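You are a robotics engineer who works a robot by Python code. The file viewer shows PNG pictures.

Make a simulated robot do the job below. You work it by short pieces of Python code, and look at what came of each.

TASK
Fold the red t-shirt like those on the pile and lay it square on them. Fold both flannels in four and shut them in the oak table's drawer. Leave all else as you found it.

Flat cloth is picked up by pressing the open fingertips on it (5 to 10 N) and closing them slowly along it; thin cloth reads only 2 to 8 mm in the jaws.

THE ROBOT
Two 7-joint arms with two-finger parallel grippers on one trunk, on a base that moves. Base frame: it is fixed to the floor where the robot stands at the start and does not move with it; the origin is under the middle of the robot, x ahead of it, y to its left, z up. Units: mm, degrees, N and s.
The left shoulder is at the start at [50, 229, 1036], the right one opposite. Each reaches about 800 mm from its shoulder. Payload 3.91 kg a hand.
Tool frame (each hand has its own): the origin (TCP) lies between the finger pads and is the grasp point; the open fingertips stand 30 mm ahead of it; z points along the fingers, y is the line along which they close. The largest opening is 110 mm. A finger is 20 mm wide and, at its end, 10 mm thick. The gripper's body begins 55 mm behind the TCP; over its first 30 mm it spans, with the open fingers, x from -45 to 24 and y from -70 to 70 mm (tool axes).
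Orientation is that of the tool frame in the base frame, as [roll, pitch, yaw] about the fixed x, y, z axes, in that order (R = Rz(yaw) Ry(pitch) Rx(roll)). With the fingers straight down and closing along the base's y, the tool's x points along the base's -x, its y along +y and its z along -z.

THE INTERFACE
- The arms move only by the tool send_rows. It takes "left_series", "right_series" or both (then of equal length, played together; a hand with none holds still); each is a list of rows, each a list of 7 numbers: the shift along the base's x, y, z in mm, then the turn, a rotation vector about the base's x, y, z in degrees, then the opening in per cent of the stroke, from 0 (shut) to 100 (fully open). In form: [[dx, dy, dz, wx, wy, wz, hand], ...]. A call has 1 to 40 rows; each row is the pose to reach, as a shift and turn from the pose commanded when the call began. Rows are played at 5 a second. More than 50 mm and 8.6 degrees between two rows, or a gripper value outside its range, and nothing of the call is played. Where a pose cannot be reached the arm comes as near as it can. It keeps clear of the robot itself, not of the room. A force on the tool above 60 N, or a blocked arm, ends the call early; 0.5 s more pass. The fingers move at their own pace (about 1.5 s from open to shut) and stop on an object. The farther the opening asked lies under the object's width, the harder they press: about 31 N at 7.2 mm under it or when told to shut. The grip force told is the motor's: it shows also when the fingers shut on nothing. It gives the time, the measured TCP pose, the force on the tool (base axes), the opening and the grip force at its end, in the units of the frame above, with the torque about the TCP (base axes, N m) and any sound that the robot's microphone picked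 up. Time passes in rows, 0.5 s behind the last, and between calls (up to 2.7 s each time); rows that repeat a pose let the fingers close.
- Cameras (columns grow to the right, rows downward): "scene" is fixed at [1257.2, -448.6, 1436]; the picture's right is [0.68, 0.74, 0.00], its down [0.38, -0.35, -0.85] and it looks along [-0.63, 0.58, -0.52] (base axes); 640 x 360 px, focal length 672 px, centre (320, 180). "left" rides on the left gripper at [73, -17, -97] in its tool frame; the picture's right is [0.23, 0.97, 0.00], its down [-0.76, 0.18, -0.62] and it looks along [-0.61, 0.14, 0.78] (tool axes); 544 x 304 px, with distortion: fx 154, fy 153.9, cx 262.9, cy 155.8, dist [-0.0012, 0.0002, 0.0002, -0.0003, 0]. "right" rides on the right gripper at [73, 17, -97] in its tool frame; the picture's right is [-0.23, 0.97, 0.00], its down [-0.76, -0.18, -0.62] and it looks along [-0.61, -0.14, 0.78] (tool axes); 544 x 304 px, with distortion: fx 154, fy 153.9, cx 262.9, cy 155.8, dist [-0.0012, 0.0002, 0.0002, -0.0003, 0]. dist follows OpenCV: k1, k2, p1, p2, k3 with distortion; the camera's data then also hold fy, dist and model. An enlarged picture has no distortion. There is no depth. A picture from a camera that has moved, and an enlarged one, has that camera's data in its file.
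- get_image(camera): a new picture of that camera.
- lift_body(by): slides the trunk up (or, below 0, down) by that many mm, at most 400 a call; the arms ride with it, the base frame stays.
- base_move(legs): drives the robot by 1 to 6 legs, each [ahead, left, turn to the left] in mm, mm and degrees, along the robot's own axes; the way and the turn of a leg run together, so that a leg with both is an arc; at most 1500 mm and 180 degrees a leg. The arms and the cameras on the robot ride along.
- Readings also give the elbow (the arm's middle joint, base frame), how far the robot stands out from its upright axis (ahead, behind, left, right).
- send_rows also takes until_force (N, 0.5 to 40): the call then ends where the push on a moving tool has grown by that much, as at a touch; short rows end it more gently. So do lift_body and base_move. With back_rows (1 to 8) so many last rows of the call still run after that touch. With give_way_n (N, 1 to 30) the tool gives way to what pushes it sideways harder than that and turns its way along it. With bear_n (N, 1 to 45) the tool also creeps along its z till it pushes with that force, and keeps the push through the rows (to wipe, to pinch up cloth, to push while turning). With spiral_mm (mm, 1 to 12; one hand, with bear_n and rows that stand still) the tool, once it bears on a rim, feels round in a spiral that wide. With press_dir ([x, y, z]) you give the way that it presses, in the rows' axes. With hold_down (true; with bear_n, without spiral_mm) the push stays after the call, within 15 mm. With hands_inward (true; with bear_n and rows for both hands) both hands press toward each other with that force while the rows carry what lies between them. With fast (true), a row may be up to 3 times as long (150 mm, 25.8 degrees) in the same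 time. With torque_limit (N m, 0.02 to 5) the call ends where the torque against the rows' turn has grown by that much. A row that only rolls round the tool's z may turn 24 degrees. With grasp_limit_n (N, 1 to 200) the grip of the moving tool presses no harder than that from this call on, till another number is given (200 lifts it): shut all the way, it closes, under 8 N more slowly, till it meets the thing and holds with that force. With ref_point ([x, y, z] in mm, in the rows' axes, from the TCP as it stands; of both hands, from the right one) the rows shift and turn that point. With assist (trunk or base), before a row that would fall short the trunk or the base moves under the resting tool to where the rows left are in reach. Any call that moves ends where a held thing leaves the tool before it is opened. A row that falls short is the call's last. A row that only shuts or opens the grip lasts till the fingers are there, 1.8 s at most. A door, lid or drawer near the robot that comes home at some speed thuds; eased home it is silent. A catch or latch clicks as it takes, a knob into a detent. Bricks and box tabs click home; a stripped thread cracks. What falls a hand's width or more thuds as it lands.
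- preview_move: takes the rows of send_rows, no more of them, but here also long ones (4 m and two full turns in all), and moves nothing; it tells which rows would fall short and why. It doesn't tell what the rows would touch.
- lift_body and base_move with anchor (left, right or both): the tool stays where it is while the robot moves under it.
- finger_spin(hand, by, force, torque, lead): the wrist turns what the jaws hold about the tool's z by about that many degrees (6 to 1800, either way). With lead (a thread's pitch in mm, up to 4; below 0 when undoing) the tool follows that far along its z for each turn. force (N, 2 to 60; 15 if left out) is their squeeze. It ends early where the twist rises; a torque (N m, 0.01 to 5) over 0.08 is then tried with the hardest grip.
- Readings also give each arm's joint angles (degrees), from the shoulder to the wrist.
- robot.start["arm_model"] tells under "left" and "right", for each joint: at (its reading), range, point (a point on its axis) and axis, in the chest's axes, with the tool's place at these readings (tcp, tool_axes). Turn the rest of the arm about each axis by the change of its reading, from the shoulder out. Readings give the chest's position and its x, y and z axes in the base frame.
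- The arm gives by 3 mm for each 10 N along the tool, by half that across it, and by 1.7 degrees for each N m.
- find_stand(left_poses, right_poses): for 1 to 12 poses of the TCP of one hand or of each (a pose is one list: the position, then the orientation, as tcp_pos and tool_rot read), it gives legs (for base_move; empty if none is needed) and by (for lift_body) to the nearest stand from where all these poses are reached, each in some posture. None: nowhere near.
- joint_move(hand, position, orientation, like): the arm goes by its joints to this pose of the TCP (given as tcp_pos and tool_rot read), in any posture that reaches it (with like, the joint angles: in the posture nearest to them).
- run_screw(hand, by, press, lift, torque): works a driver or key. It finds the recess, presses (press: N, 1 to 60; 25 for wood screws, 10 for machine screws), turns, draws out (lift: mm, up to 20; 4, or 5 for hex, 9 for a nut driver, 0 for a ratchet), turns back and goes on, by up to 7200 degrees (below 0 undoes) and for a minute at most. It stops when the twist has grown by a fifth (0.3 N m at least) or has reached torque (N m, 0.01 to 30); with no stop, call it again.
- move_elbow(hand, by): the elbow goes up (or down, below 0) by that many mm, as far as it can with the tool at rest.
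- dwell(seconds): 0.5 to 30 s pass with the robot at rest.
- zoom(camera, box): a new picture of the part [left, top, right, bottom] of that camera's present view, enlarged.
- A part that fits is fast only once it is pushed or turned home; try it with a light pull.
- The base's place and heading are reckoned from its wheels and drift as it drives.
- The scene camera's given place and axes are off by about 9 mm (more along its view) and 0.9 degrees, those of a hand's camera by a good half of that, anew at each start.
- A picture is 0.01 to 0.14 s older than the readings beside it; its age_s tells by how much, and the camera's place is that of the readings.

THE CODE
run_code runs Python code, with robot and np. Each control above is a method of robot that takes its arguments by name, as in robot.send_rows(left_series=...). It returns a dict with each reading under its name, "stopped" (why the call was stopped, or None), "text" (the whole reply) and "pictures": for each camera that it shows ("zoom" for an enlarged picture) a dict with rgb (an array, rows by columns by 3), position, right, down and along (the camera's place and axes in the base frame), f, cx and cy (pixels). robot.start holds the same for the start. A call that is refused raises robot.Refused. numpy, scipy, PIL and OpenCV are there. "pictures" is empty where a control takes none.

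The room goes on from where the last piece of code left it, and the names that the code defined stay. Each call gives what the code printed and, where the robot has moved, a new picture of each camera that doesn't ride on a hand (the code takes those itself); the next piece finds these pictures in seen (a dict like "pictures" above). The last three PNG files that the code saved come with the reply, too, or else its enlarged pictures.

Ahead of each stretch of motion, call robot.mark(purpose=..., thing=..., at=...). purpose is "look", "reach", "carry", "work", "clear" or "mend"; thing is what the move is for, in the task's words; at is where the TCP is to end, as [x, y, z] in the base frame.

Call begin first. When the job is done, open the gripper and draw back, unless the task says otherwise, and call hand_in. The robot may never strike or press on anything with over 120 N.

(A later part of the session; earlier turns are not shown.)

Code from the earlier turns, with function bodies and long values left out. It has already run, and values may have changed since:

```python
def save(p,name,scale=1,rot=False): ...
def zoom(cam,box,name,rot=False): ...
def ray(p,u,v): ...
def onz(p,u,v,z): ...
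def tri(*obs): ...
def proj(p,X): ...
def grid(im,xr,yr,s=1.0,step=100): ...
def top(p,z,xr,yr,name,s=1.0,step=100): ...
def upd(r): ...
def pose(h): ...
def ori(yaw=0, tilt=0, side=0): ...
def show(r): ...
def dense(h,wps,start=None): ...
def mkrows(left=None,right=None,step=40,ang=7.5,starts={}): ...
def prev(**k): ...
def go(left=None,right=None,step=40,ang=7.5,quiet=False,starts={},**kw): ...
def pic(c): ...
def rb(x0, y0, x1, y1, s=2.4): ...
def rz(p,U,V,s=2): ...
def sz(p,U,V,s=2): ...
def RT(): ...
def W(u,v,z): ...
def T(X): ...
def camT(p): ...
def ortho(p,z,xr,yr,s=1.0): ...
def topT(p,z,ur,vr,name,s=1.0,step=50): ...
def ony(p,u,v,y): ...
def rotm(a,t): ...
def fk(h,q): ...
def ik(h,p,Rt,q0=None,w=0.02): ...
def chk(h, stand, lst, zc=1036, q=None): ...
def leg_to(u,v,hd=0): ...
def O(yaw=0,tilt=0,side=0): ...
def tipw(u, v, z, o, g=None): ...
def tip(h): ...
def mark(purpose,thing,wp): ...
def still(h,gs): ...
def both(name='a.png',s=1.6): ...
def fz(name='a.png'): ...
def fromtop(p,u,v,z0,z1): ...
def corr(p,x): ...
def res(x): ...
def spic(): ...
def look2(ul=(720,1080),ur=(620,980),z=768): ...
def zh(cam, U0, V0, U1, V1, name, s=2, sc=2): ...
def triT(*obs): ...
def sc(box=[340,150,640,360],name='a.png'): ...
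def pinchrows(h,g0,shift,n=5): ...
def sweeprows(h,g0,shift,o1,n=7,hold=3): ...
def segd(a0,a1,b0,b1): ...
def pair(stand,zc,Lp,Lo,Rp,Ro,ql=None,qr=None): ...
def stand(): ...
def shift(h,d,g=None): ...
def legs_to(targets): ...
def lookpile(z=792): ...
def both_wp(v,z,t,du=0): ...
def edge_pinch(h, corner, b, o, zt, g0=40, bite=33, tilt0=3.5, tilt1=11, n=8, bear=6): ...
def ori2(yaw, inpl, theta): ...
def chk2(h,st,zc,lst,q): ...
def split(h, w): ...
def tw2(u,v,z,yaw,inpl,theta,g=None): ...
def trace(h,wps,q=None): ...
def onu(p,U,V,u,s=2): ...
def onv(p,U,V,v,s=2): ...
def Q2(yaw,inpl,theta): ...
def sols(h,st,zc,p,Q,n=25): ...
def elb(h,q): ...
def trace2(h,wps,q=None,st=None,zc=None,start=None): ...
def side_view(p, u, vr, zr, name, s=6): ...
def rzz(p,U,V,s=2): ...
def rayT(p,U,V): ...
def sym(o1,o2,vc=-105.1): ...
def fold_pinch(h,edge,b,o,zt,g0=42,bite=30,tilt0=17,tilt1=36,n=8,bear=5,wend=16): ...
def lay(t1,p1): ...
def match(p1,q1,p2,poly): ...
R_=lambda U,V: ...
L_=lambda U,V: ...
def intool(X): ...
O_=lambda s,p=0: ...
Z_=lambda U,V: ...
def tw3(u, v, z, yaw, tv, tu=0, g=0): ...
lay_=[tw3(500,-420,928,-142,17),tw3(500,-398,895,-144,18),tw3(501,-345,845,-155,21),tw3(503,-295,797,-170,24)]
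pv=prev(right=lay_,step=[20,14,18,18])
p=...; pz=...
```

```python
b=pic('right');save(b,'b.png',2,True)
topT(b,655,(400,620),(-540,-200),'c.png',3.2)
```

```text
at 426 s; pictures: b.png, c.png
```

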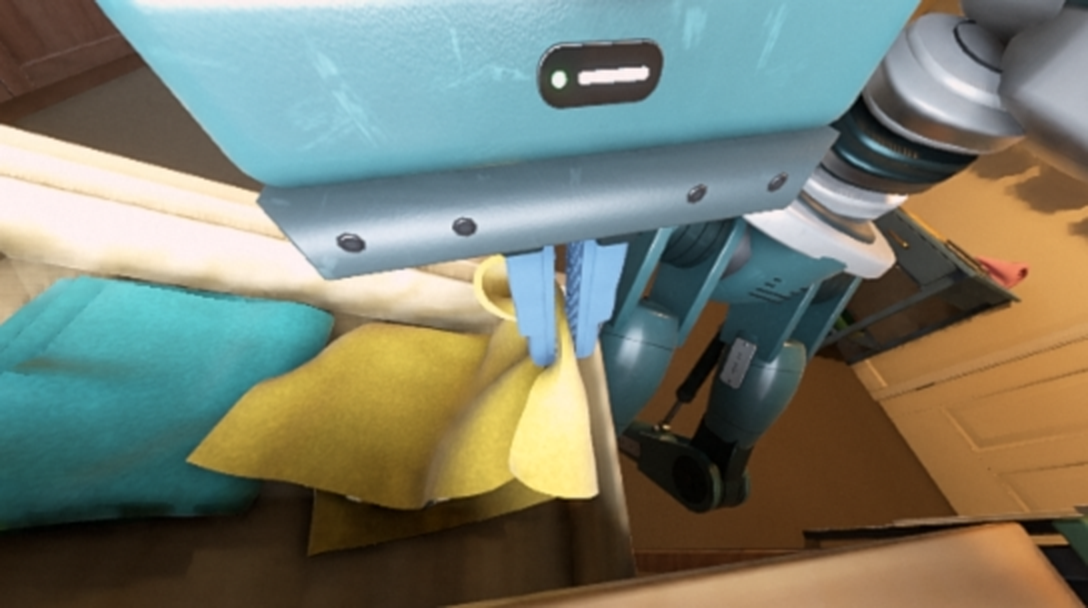

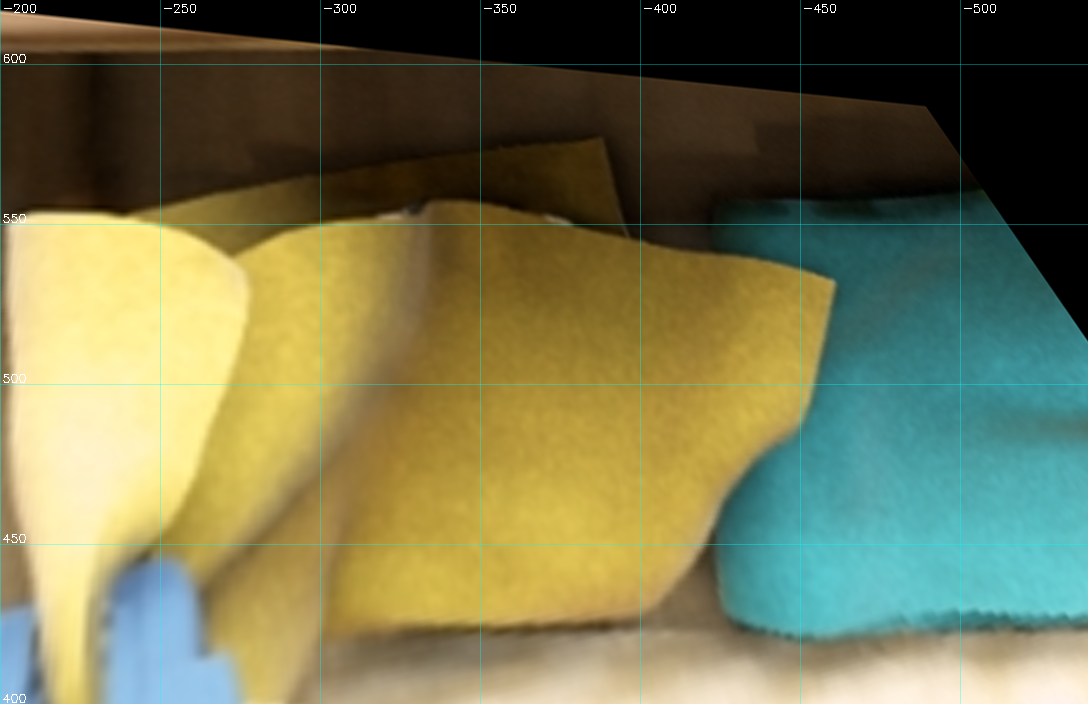

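```python
up=[tw3(503,-335,870,-158,22),tw3(505,-400,955,-148,18),tw3(520,-420,1040,-146,18,4),tw3(600,-400,1085,-152,18,10),tw3(700,-290,1092,-156,16,10),tw3(755,-110,1080,-150,14,4),tw3(772,60,1050,-144,13,0),tw3(775,125,1028,-142,13,0)]
L0=tip('left');n=len(up)
lu=[tipw(*(L0+(np.array([740,390,965])-L0)*(i+1)/n),(-50+20*(i+1)/n,12,0),70) for i in range(n)]
down=[tw3(775,95,1008,-142,13),tw3(773,40,995,-146,13),tw3(771,-15,965,-155,14),tw3(769,-85,897,-170,16),tw3(768,-150,828,-180,18)]
fold=[tipw(768,-105,850,(-180,0,0),0),tipw(768,-50,845,(-180,0,20),0),tipw(768,-10,818,(-180,0,35),0),tipw(768,18,783,(-180,0,44),0),tipw(768,70,775,(-180,0,12),18)]
trace2('right',up+down+fold)
pv=prev(right=up,left=lu,step=[30,30,30,35,40,40,35,22])
pv=prev(right=up+down+fold,left=lu+[lu[-1]]*10,step=90,ang=20)
```

```text
right 1 [  93.  135. -108.  141.  -81.   80.  -18.] err 2 elbow [ 208. -438. 1122.] wrist [ 504. -419. 1073.]
right 2 [ 94. 135. -85. 133. -69.  98. -31.] err 0 elbow [ 208. -439. 1124.] wrist [ 505. -468. 1164.]
right 3 [ 95. 129. -68. 125. -58. 108. -30.] err 0 elbow [ 231. -457. 1129.] wrist [ 505. -488. 1249.]
right 4 [ 92. 114. -59. 120. -57. 105. -13.] err 0 elbow [ 303. -496. 1143.] wrist [ 564. -468. 1291.]
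right 5 [ 91.  84. -56. 121. -65. 101.  19.] err 0 elbow [ 459. -512. 1149.] wrist [ 663. -351. 1300.]
right 6 [ 95.  46. -65. 114. -74. 100.  42.] err 0 elbow [ 639. -416. 1165.] wrist [ 740. -163. 1293.]
right 7 [ 96.  16. -73.  96. -81.  95.  47.] err 0 elbow [ 714. -270. 1172.] wrist [ 772.   11. 1264.]
right 8 [ 95.   5. -76.  87. -84.  91.  45.] err 0 elbow [ 721. -211. 1168.] wrist [ 775.   76. 1242.]
right 9 [ 92.  10. -77.  93. -85.  90.  45.] err 0 elbow [ 720. -242. 1154.] wrist [ 775.   46. 1222.]
right 10 [ 90.  21. -77. 102. -85.  90.  48.] err 0 elbow [ 709. -295. 1142.] wrist [ 773.   -9. 1209.]
right 11 [ 86.  32. -78. 109. -87.  87.  52.] err 0 elbow [ 686. -351. 1122.] wrist [ 771.  -68. 1178.]
right 12 [ 77.  46. -80. 115. -92.  79.  57.] err 0 elbow [ 636. -415. 1090.] wrist [ 769. -146. 1108.]
right 13 [ 68.  57. -83. 113. -94.  70.  54.] err 0 elbow [ 585. -454. 1071.] wrist [ 768. -218. 1037.]
right 14 [  77.   39.  -87.  112. -101.   89.   72.] err 0 elbow [ 659. -385. 1082.] wrist [ 768. -105. 1070.]
right 15 [  81.   15.  -95.   97. -102.  104.   83.] err 0 elbow [ 712. -268. 1086.] wrist [ 768.   25. 1052.]
right 16 [  78.   -3. -102.   78. -104.  111.   83.] err 0 elbow [ 713. -170. 1070.] wrist [768. 116. 998.]
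right 17 [  74.  -17. -110.   58. -104.  112.   78.] err 0 elbow [ 691.  -98. 1051.] wrist [768. 171. 941.]
right 18 [  74.   -2.  -98.   77. -106.   91.   82.] err 0 elbow [ 709. -173. 1050.] wrist [768. 116. 990.]
31 rows: every row is in reach
27 rows: every row is in reach
at 426 s; pictures: scene
```

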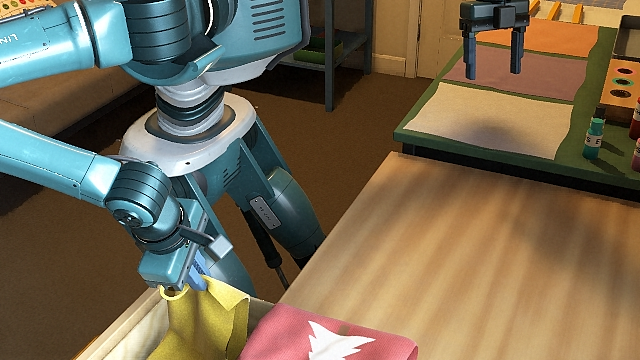

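```python
mark('mend','yellow flannel',up[-1])
r=go(right=[tw3(503,-305,862,-160,23)],step=16)
b=pic('right');save(b,'b.png',2,True)
topT(b,650,(400,620),(-540,-200),'c.png',3.2)
```

```text
t 427.2 stopped: None
left [609.3, 542.0, 974.6] [179.8, 11.9, 152.6] F [0.0, 0.4, -0.2] w 77.4 g 0.0 q [113.1, 63.4, -112.5, 119.8, 97.0, -71.7, 3.8] el [308.1, 695.9, 1190.9]
right [587.4, -97.7, 875.9] [-157.5, -6.8, 39.1] F [0.2, 0.5, -0.6] w 7.8 g 25.4 q [90.9, 131.7, -114.6, 143.8, -86.2, 72.0, -9.3] el [376.1, -330.2, 1126.2]
base [324.7, 161.9, 22.7] chest [322.1, 161.0, 1137.3] out [460.0, 300.0, 560.0, 540.0]
  > right hand out of reach, approached as far as the arm can: row 5 (row 5: joint 4 at its end (1 is at the shoulder); short by 14.0 mm and 2.0 degrees)
  > right joints allow a turn about the tool's z of: [180.0, -160.0]
  > stops so far: 1
at 427 s; pictures: scene, b.png, c.png
```

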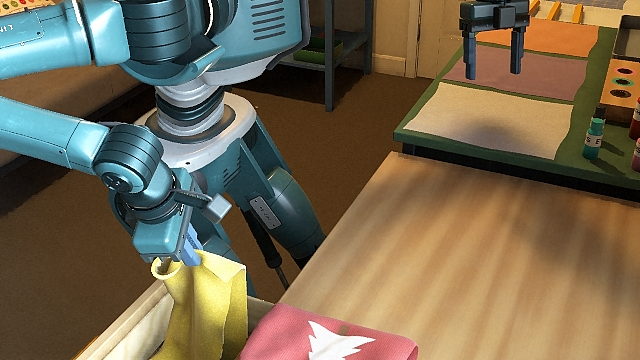

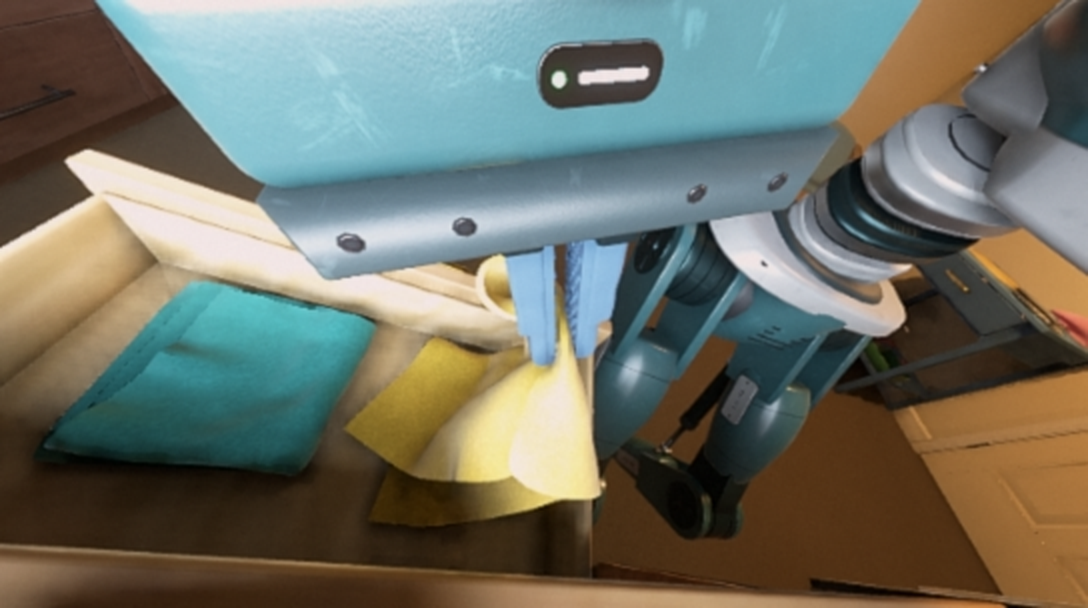

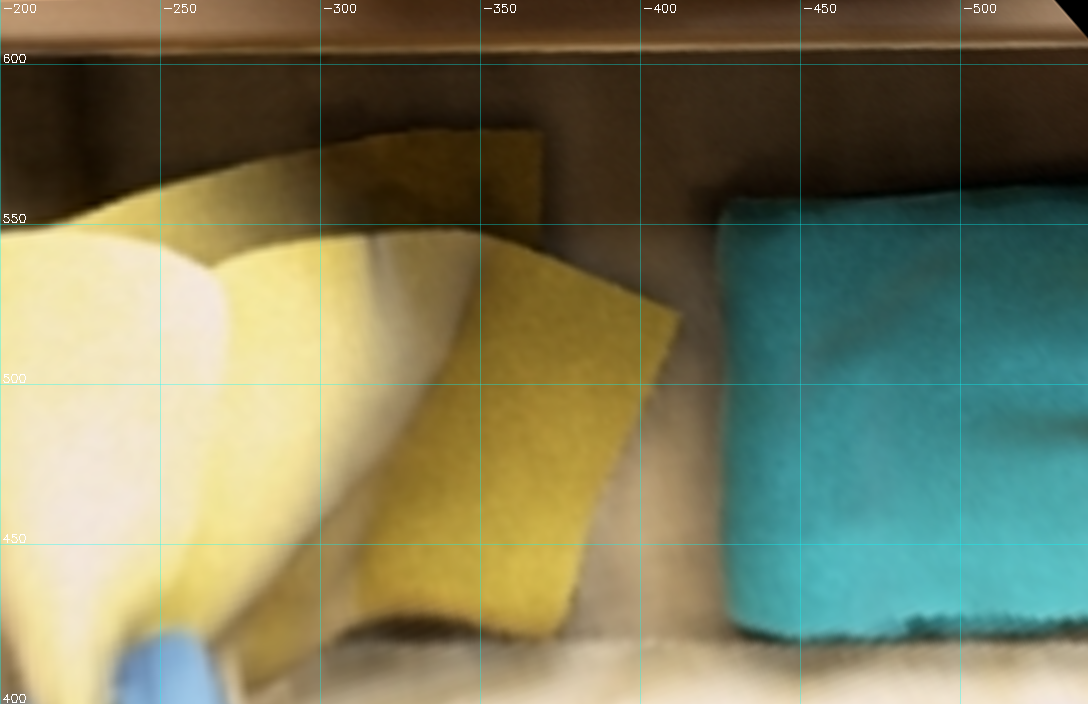

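```python
up2=[tw3(505,-360,895,-156,22)]+up[1:]
pv=prev(right=up2,left=lu,step=[25,30,30,35,40,40,35,22])
if 'every row' in pv['text']:
    r=go(right=up2,left=lu,step=[25,30,30,35,40,40,35,22])
    pz=zh('right',380,280,700,560,'a.png')
    p=sc([395,20,560,230],'c.png')
```

```text
30 rows: every row is in reach
t 434.6 stopped: None
left [525.7, 646.8, 994.5] [-179.8, 12.2, 172.9] F [0.2, 0.5, -0.1] w 77.4 g 0.0 q [121.0, 87.0, -113.1, 120.8, 94.9, -83.8, 3.6] el [188.8, 689.0, 1146.9]
right [669.0, 408.8, 1056.7] [-169.9, -7.9, 60.3] F [0.2, 0.2, -0.6] w 7.5 g 24.3 q [93.7, 4.4, -75.0, 86.3, -85.7, 92.8, 45.0] el [744.0, 85.9, 1161.0]
base [324.7, 161.9, 22.7] chest [322.2, 161.2, 1135.6] out [510.0, 300.0, 600.0, 300.0]
  > left joints allow a turn about the tool's z of: [170.0, -160.0]
  > right joints allow a turn about the tool's z of: [130.0, -210.0]
  > stops so far: 1
at 435 s; pictures: scene, a.png, c.png
```

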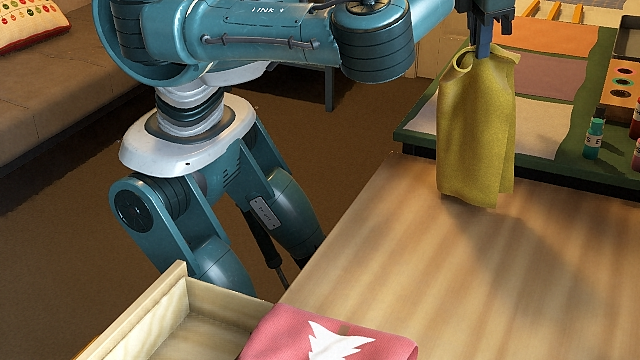

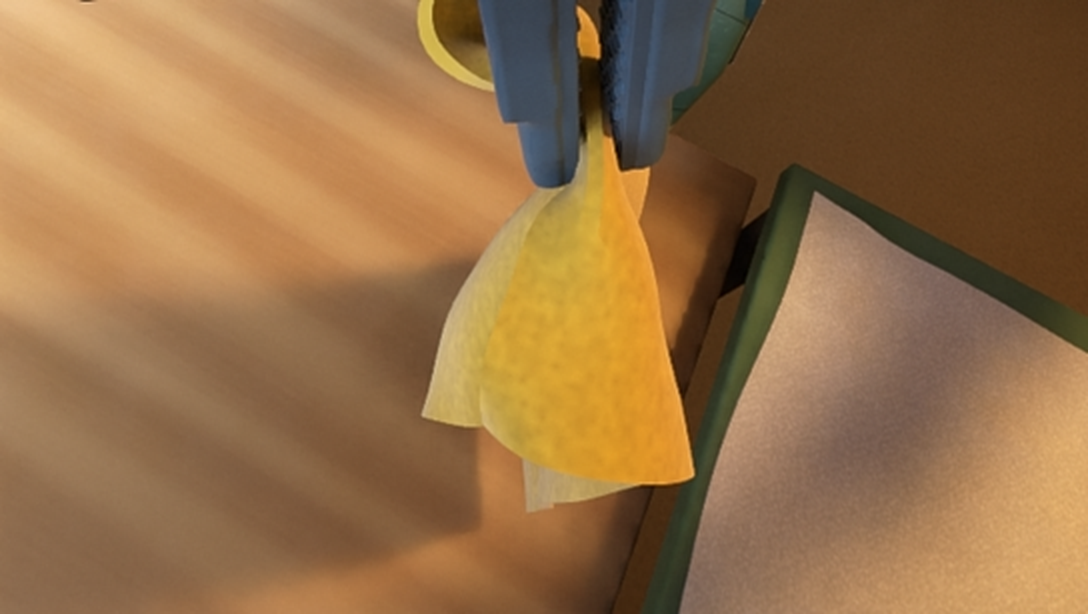

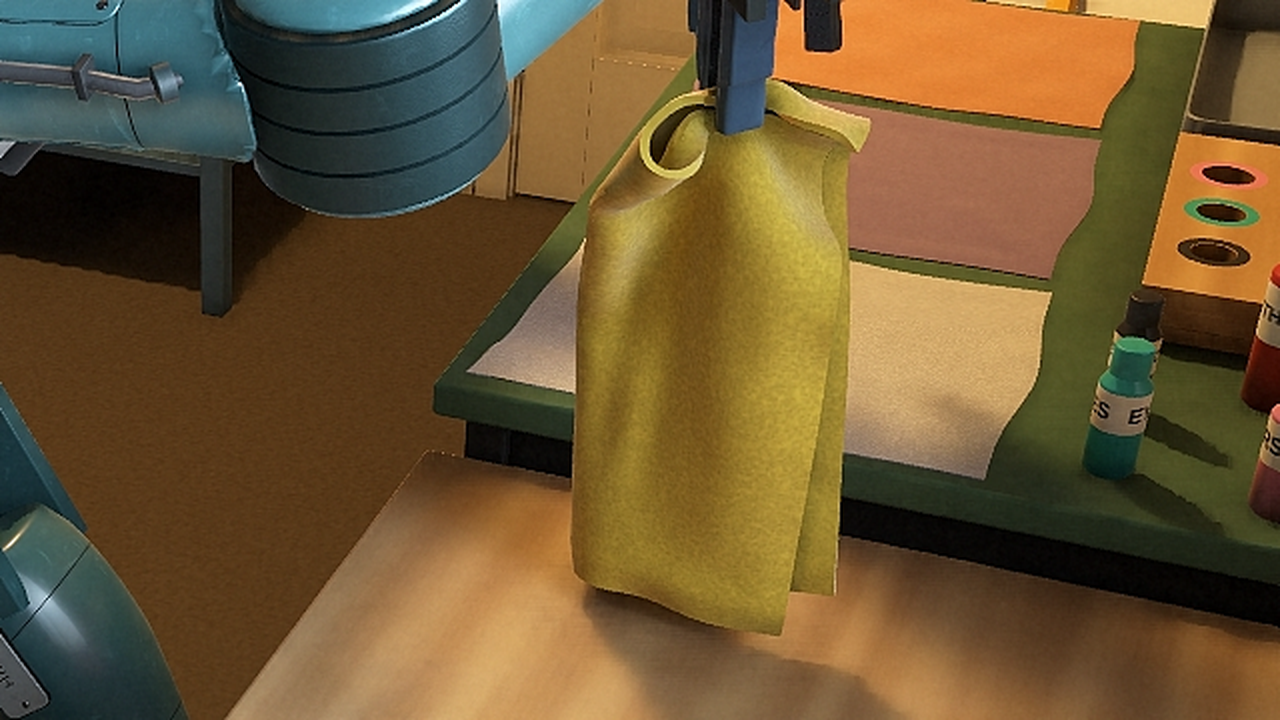

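```python
down=[tw3(775,95,1008,-143,13),tw3(773,40,992,-147,13),tw3(771,-15,962,-156,14),tw3(769,-85,897,-170,16),tw3(768,-150,828,-180,18)]
mark('mend','yellow flannel',down[-1])
r=go(right=down,step=[14,14,18,22,22])
b=pic('right');save(b,'b.png',2,True)
topT(b,764,(660,880),(-200,140),'c.png',3.2)
p=sc([340,150,560,330],'a.png')
```

```text
t 440.0 stopped: None
left [525.9, 646.8, 994.3] [-179.7, 12.1, 172.8] F [0.2, 0.4, -0.3] w 77.4 g 0.0 q [121.0, 86.9, -113.1, 120.7, 94.9, -83.8, 3.6] el [190.0, 688.9, 1147.0]
right [770.5, 148.1, 856.5] [-161.8, -0.4, 22.6] F [0.3, 0.9, -0.7] w 7.5 g 24.9 q [65.1, 57.4, -78.6, 113.0, -95.4, 71.2, 53.0] el [710.0, -195.1, 1062.1]
base [324.7, 162.0, 22.7] chest [322.2, 161.3, 1135.6] out [510.0, 300.0, 600.0, 550.0]
  > right joints allow a turn about the tool's z of: [120.0, -220.0]
  > stops so far: 1
at 440 s; pictures: scene, b.png, c.png, a.png
```

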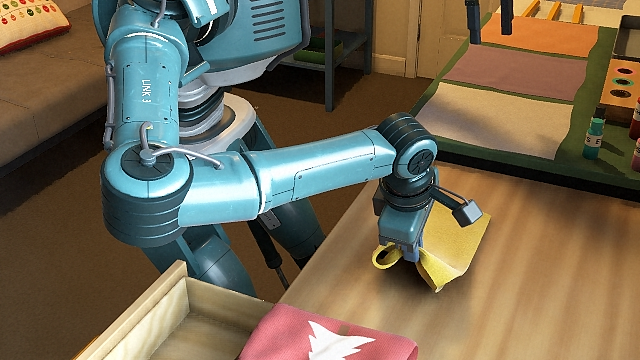

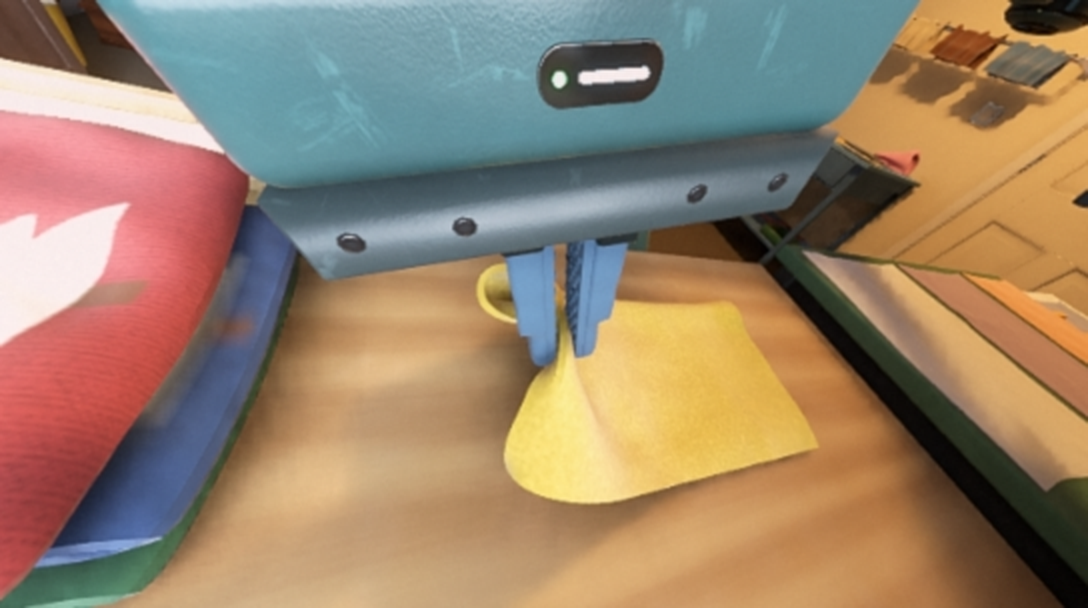

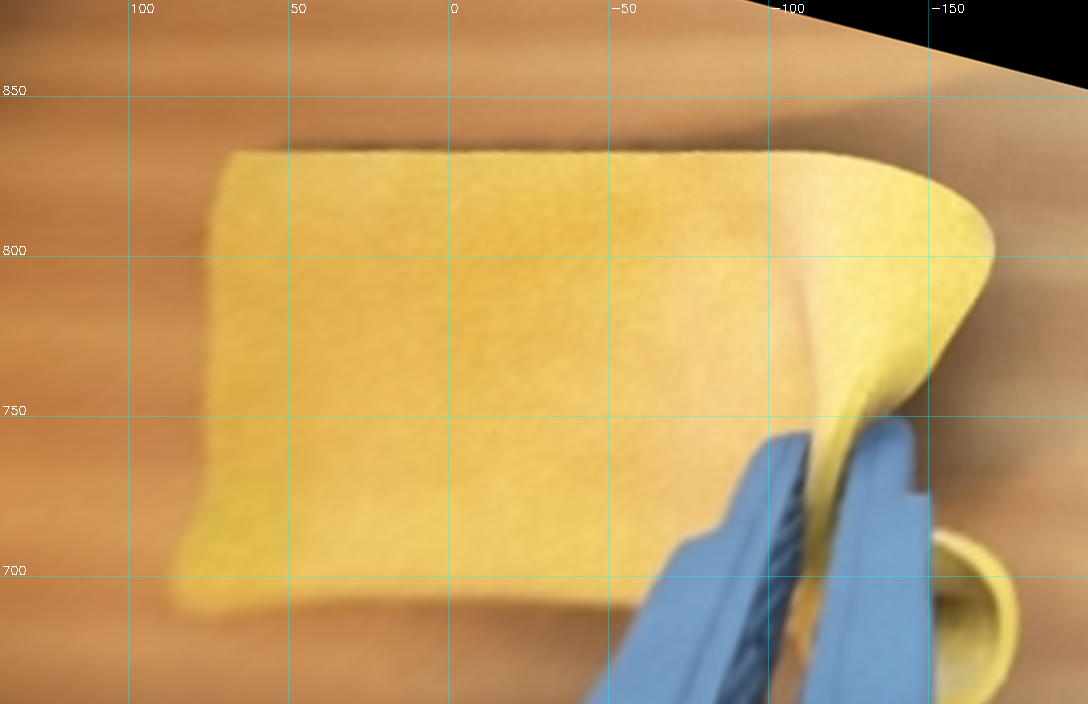

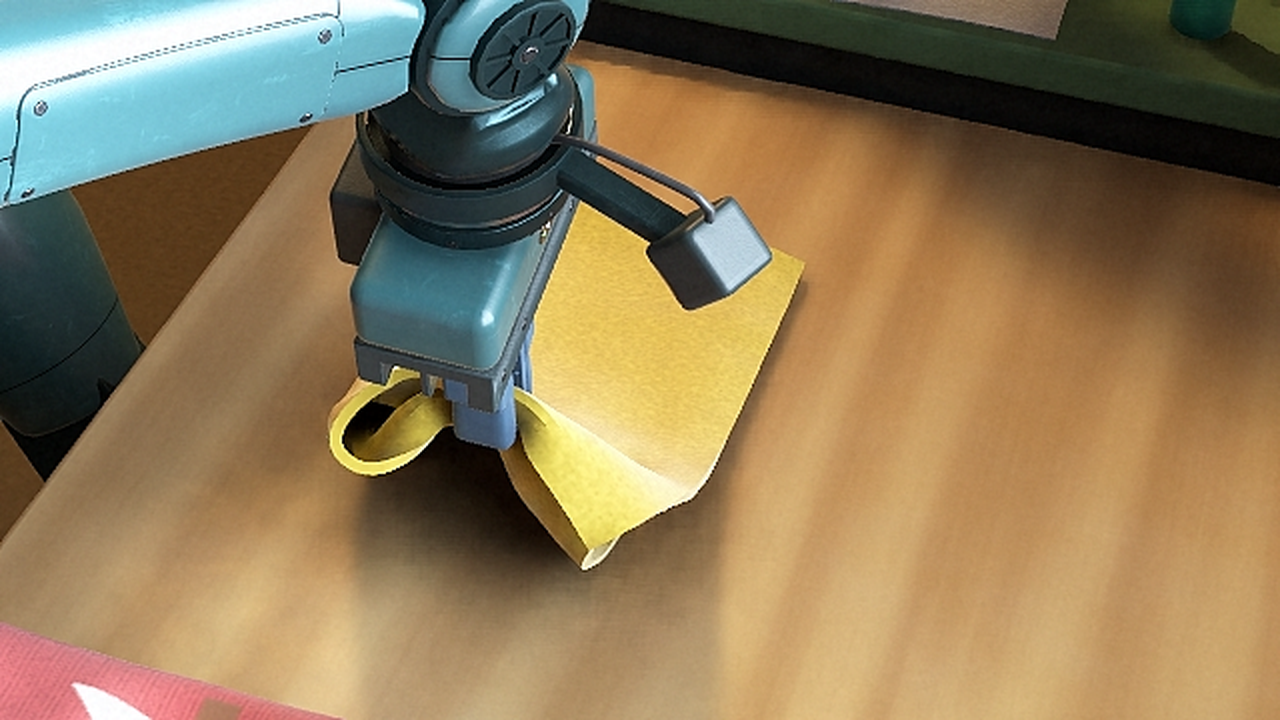

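```python
p=sc([395,225,485,300],'a.png')
pz=zh('right',560,330,860,530,'b.png')
pl=zh('left',800,330,1088,608,'c.png')
```

```text
at 440 s; pictures: a.png, b.png, c.png
```

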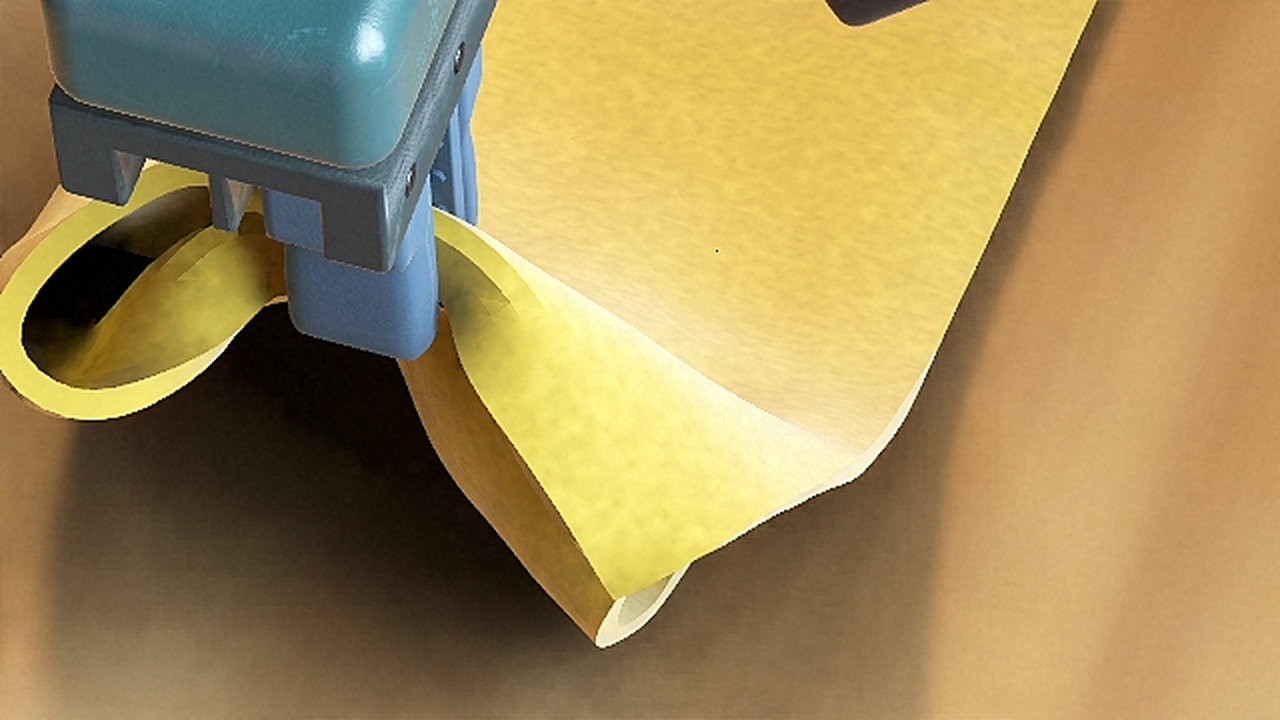

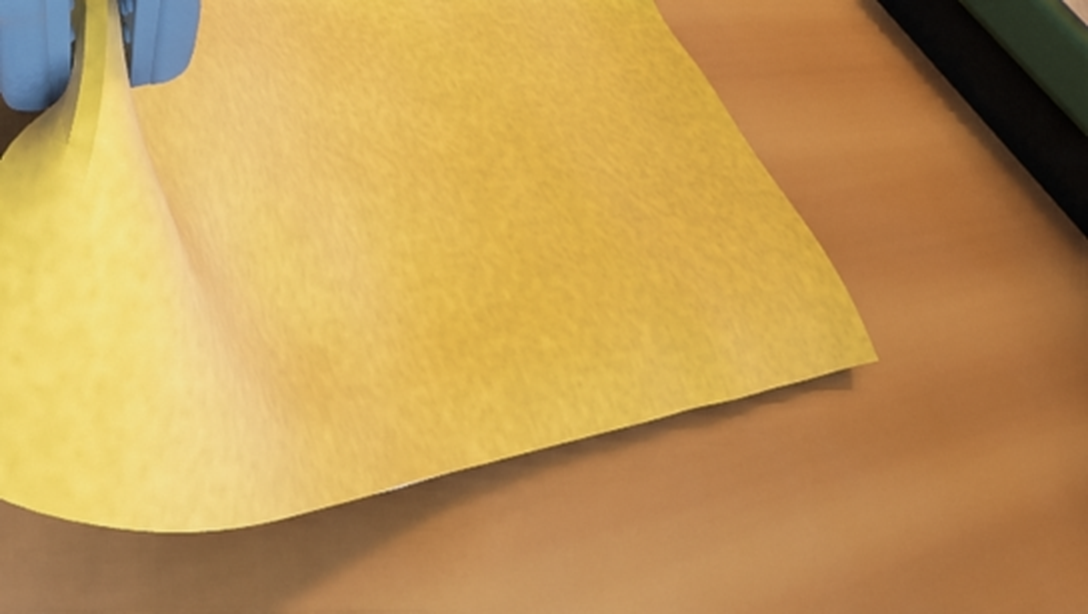

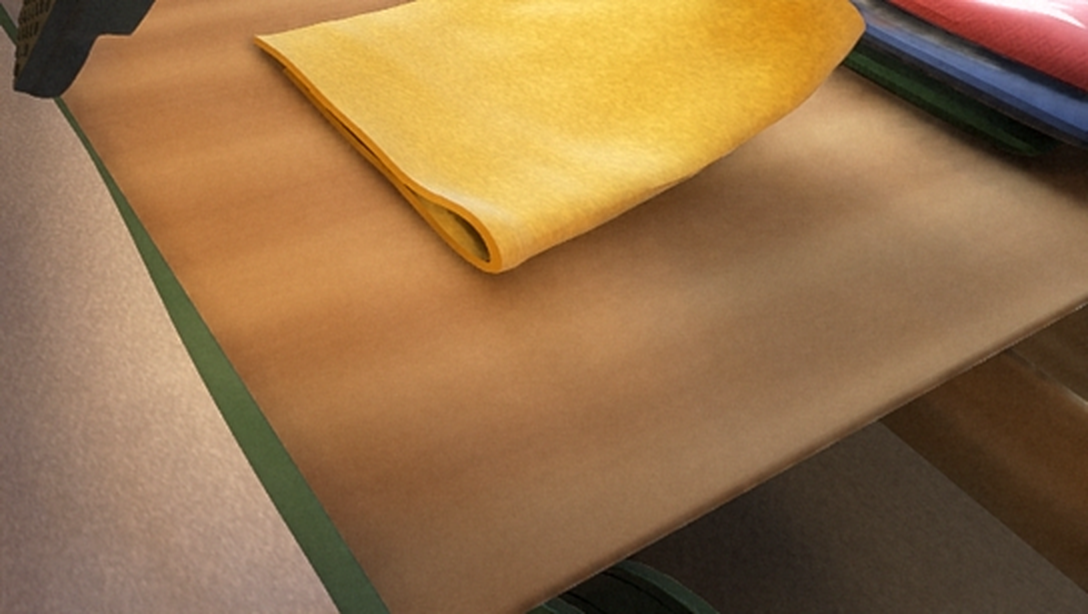

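```python
rd=[tipw(768,-166,802,(-180,0,-8),0),tipw(768,-158,783,(-180,0,-3),0),tipw(768,-148,769,(-180,0,-3),0)]
r=go(right=rd,step=[12,8,6])
p=sc([385,225,485,305],'a.png')
pz=zh('right',430,230,780,540,'b.png')
```

```text
t 442.2 stopped: None
left [525.7, 646.7, 994.2] [-179.8, 12.1, 172.8] F [0.1, 0.3, -0.3] w 77.4 g 0.1 q [120.8, 87.0, -113.3, 120.8, 94.7, -83.5, 3.6] el [190.1, 689.2, 1148.9]
right [766.7, 159.7, 801.5] [-177.2, 0.1, 22.8] F [1.1, 0.3, 4.4] w 7.5 g 24.8 q [65.4, 46.3, -87.0, 108.1, -109.4, 78.9, 62.9] el [731.9, -142.0, 1043.0]
base [324.7, 161.9, 22.7] chest [321.9, 161.1, 1137.8] out [510.0, 300.0, 600.0, 500.0]
  > right joints allow a turn about the tool's z of: [110.0, -240.0]
  > stops so far: 1
at 442 s; pictures: scene, a.png, b.png
```

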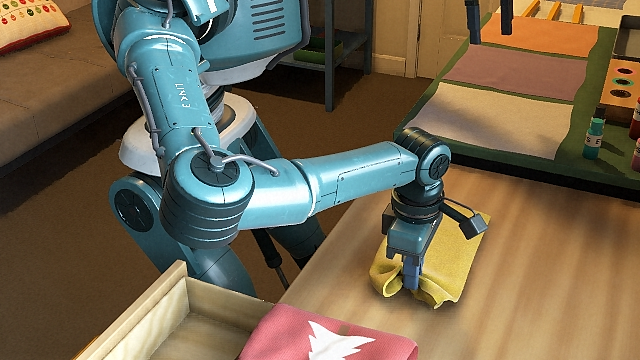

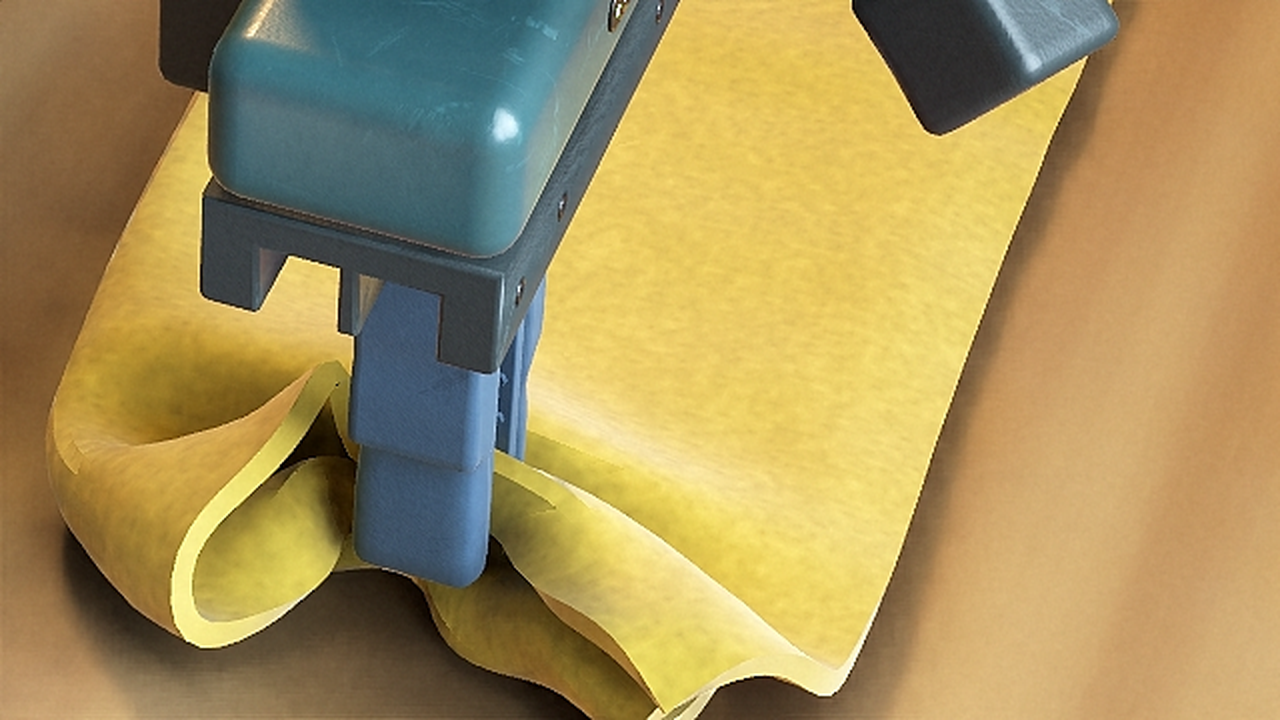

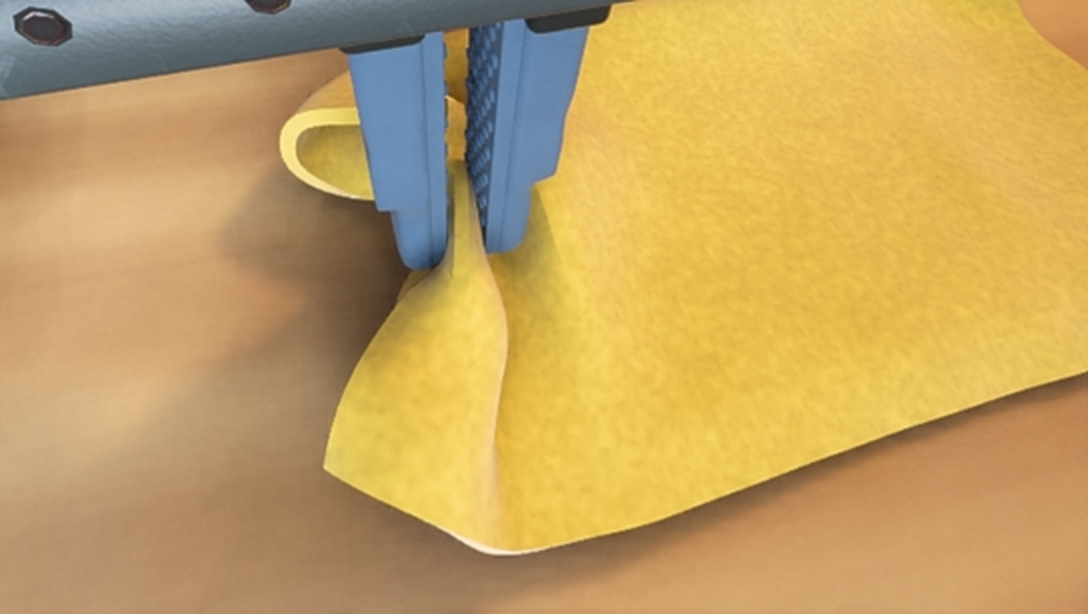

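```python
rd=[tipw(768,-155,775,(-180,0,-3),24),tipw(768,-180,774,(-180,0,-5),24),tipw(768,-205,772,(-180,0,-5),24),tipw(768,-195,810,(-180,0,-3),28),tipw(765,-130,855,(-170,0,0),36)]
mark('clear','yellow flannel',rd[-1])
r=go(right=rd,step=[3,8,8,20,30])
p=sc([350,180,520,320],'a.png')
b=pic('right');save(b,'b.png',2,True)
topT(b,765,(660,880),(-230,110),'c.png',3.2)
```

```text
t 445.9 stopped: None
left [526.0, 646.6, 994.4] [-179.8, 12.1, 172.8] F [0.2, 0.2, -0.2] w 77.4 g 0.0 q [120.9, 86.9, -113.1, 120.8, 94.8, -83.7, 3.6] el [190.2, 689.0, 1148.2]
right [754.8, 174.6, 882.6] [-179.8, 0.3, 32.7] F [0.5, 0.3, -0.4] w 40.0 g 0.0 q [74.7, 44.0, -83.9, 113.6, -101.6, 90.1, 59.3] el [747.1, -125.9, 1076.0]
base [324.7, 161.9, 22.7] chest [322.2, 161.1, 1136.8] out [500.0, 300.0, 600.0, 490.0]
  > right joints allow a turn about the tool's z of: [110.0, -230.0]
  > stops so far: 1
at 446 s; pictures: scene, a.png, b.png, c.png
```

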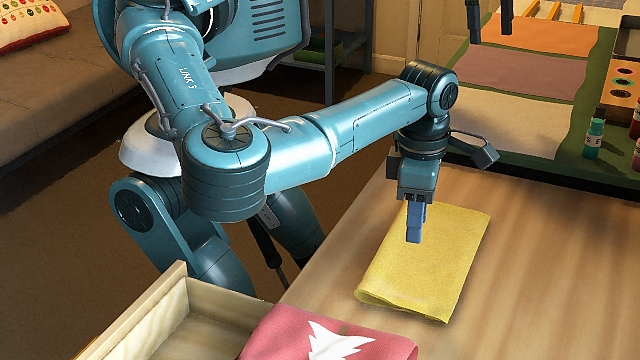

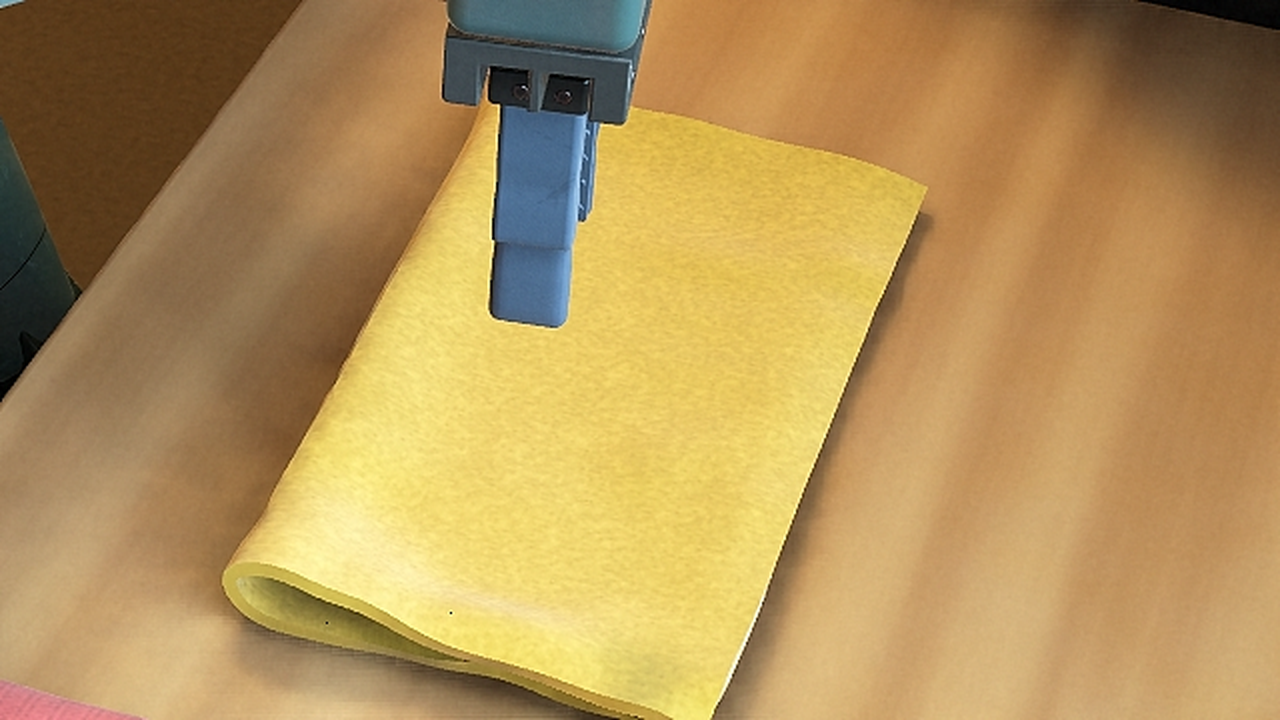

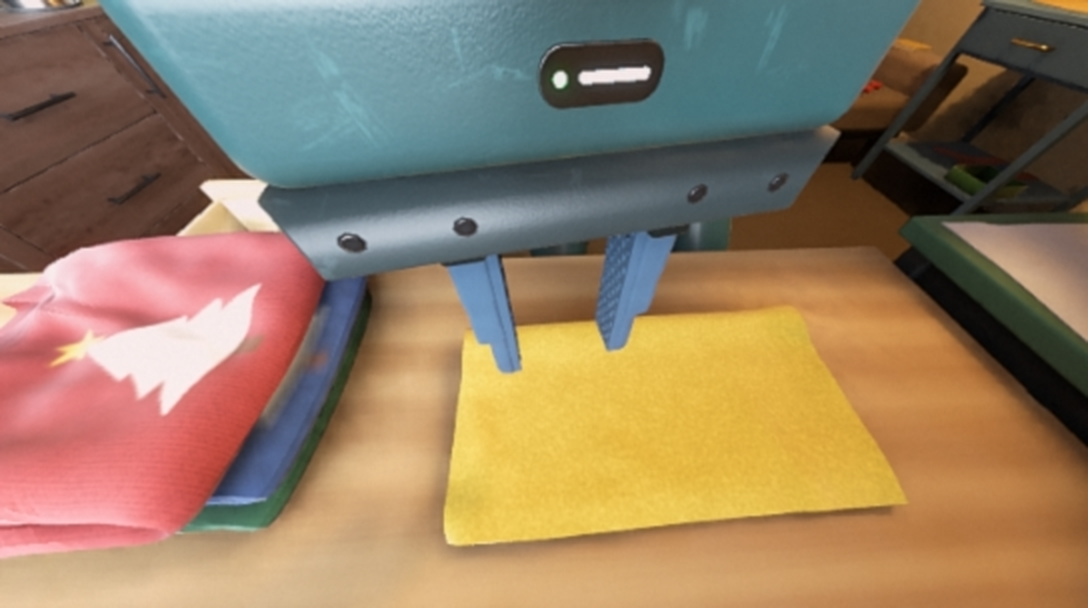

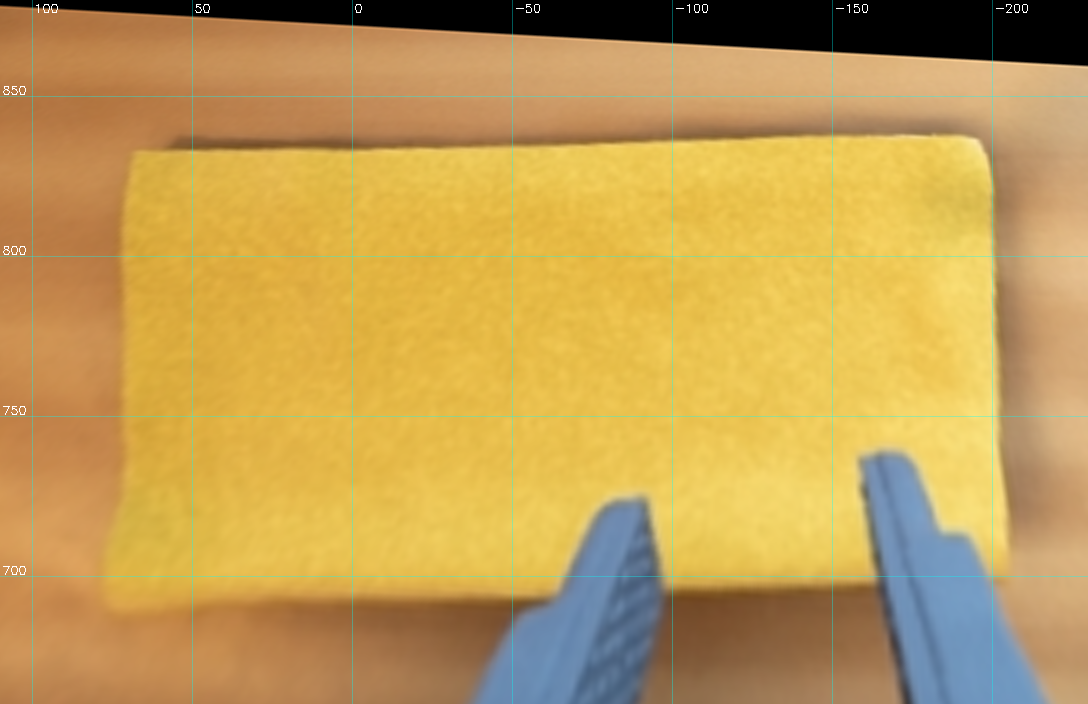

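```python
pin=[tipw(772,-185,800,(-180,0,-8),42),tipw(772,-192,765,(-180,0,-8),42),tipw(772,-171,763,(-180,0,-15),0)]
arc=[tipw(772,-170,782,(-180,0,-14),0),tipw(772,-150,828,(-180,0,-8),0),tipw(771,-102,858,(-180,0,5),0),tipw(769,-42,852,(-180,0,21),0),tipw(768,12,822,(-180,0,34),0),tipw(767,47,783,(-180,0,40),0)]
rel=[tipw(767,66,781,(-180,0,30),18),tipw(767,84,775,(-180,0,17),18),tipw(767,102,773,(-180,0,10),18)]
trace2('right',pin+arc+rel)
pv=prev(right=pin+arc+rel,step=30)
if 'every row' in pv['text']:
    mark('reach','yellow flannel',pin[-1])
    r=go(right=pin[:1],step=28,quiet=True)
    r=edge_pinch('right',(772,-201),(0,1),(-180,0,-1),756,g0=42,bite=31,tilt0=8,tilt1=15,n=7,bear=6)
    mark('work','yellow flannel',arc[-1])
    r=go(right=arc[:2],step=[8,20])
    pz=zh('right',400,230,780,540,'b.png')
    p=sc([360,210,490,325],'a.png')
```

```text
right 1 [  66.   56.  -84.  111. -102.   76.   55.] err 0 elbow [ 588. -449. 1062.] wrist [ 772. -216. 1018.]
right 2 [  63.   55.  -85.  108. -105.   72.   53.] err 0 elbow [ 585. -448. 1051.] wrist [ 772. -223.  983.]
right 3 [  61.   55.  -84.  107. -101.   66.   50.] err 0 elbow [ 581. -449. 1045.] wrist [ 772. -228.  976.]
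right 4 [  63.   56.  -83.  109. -101.   69.   52.] err 0 elbow [ 583. -450. 1052.] wrist [ 772. -223.  995.]
right 5 [  70.   51.  -83.  113. -101.   80.   61.] err 0 elbow [ 610. -433. 1066.] wrist [ 772. -181. 1046.]
right 6 [  77.   35.  -86.  110. -103.   95.   74.] err 0 elbow [ 671. -366. 1078.] wrist [ 771.  -83. 1077.]
right 7 [  79.   13.  -92.   96. -103.  107.   83.] err 0 elbow [ 713. -258. 1079.] wrist [ 769.   37. 1057.]
right 8 [  78.   -6. -100.   74. -104.  112.   82.] err 0 elbow [ 711. -153. 1069.] wrist [ 768.  135. 1004.]
right 9 [  72.  -19. -106.   54. -107.  111.   77.] err 0 elbow [ 683.  -85. 1045.] wrist [767. 188. 952.]
right 10 [  73.  -15. -102.   61. -107.  105.   79.] err 0 elbow [ 692. -105. 1048.] wrist [767. 176. 972.]
right 11 [  72.   -9.  -97.   70. -108.   97.   81.] err 0 elbow [ 701. -139. 1043.] wrist [767. 148. 985.]
right 12 [  72.   -7.  -95.   72. -108.   92.   81.] err 0 elbow [ 701. -149. 1038.] wrist [767. 140. 990.]
25 rows: every row is in reach
touch [ 771.8 -192.1  761.5] [0.0, -0.8, 7.0]
closed [ 772.9 -170.8  760.7] 7.5 27.0 [1.2, -1.6, 6.0]
t 452.8 stopped: None
left [526.0, 646.8, 994.3] [-179.8, 12.1, 172.8] F [0.1, 0.5, -0.3] w 77.4 g 0.0 q [120.9, 86.9, -113.2, 120.8, 94.8, -83.7, 3.6] el [190.2, 689.0, 1148.2]
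right [770.4, 155.9, 855.7] [-171.7, 0.3, 22.9] F [0.3, 0.5, -0.3] w 6.7 g 25.1 q [67.9, 51.1, -80.6, 112.1, -101.3, 80.7, 59.8] el [727.0, -164.1, 1061.0]
base [324.7, 162.0, 22.7] chest [322.3, 161.3, 1136.8] out [510.0, 300.0, 600.0, 520.0]
  > right joints allow a turn about the tool's z of: [110.0, -230.0]
  > stops so far: 1
at 453 s; pictures: scene, b.png, a.png
```

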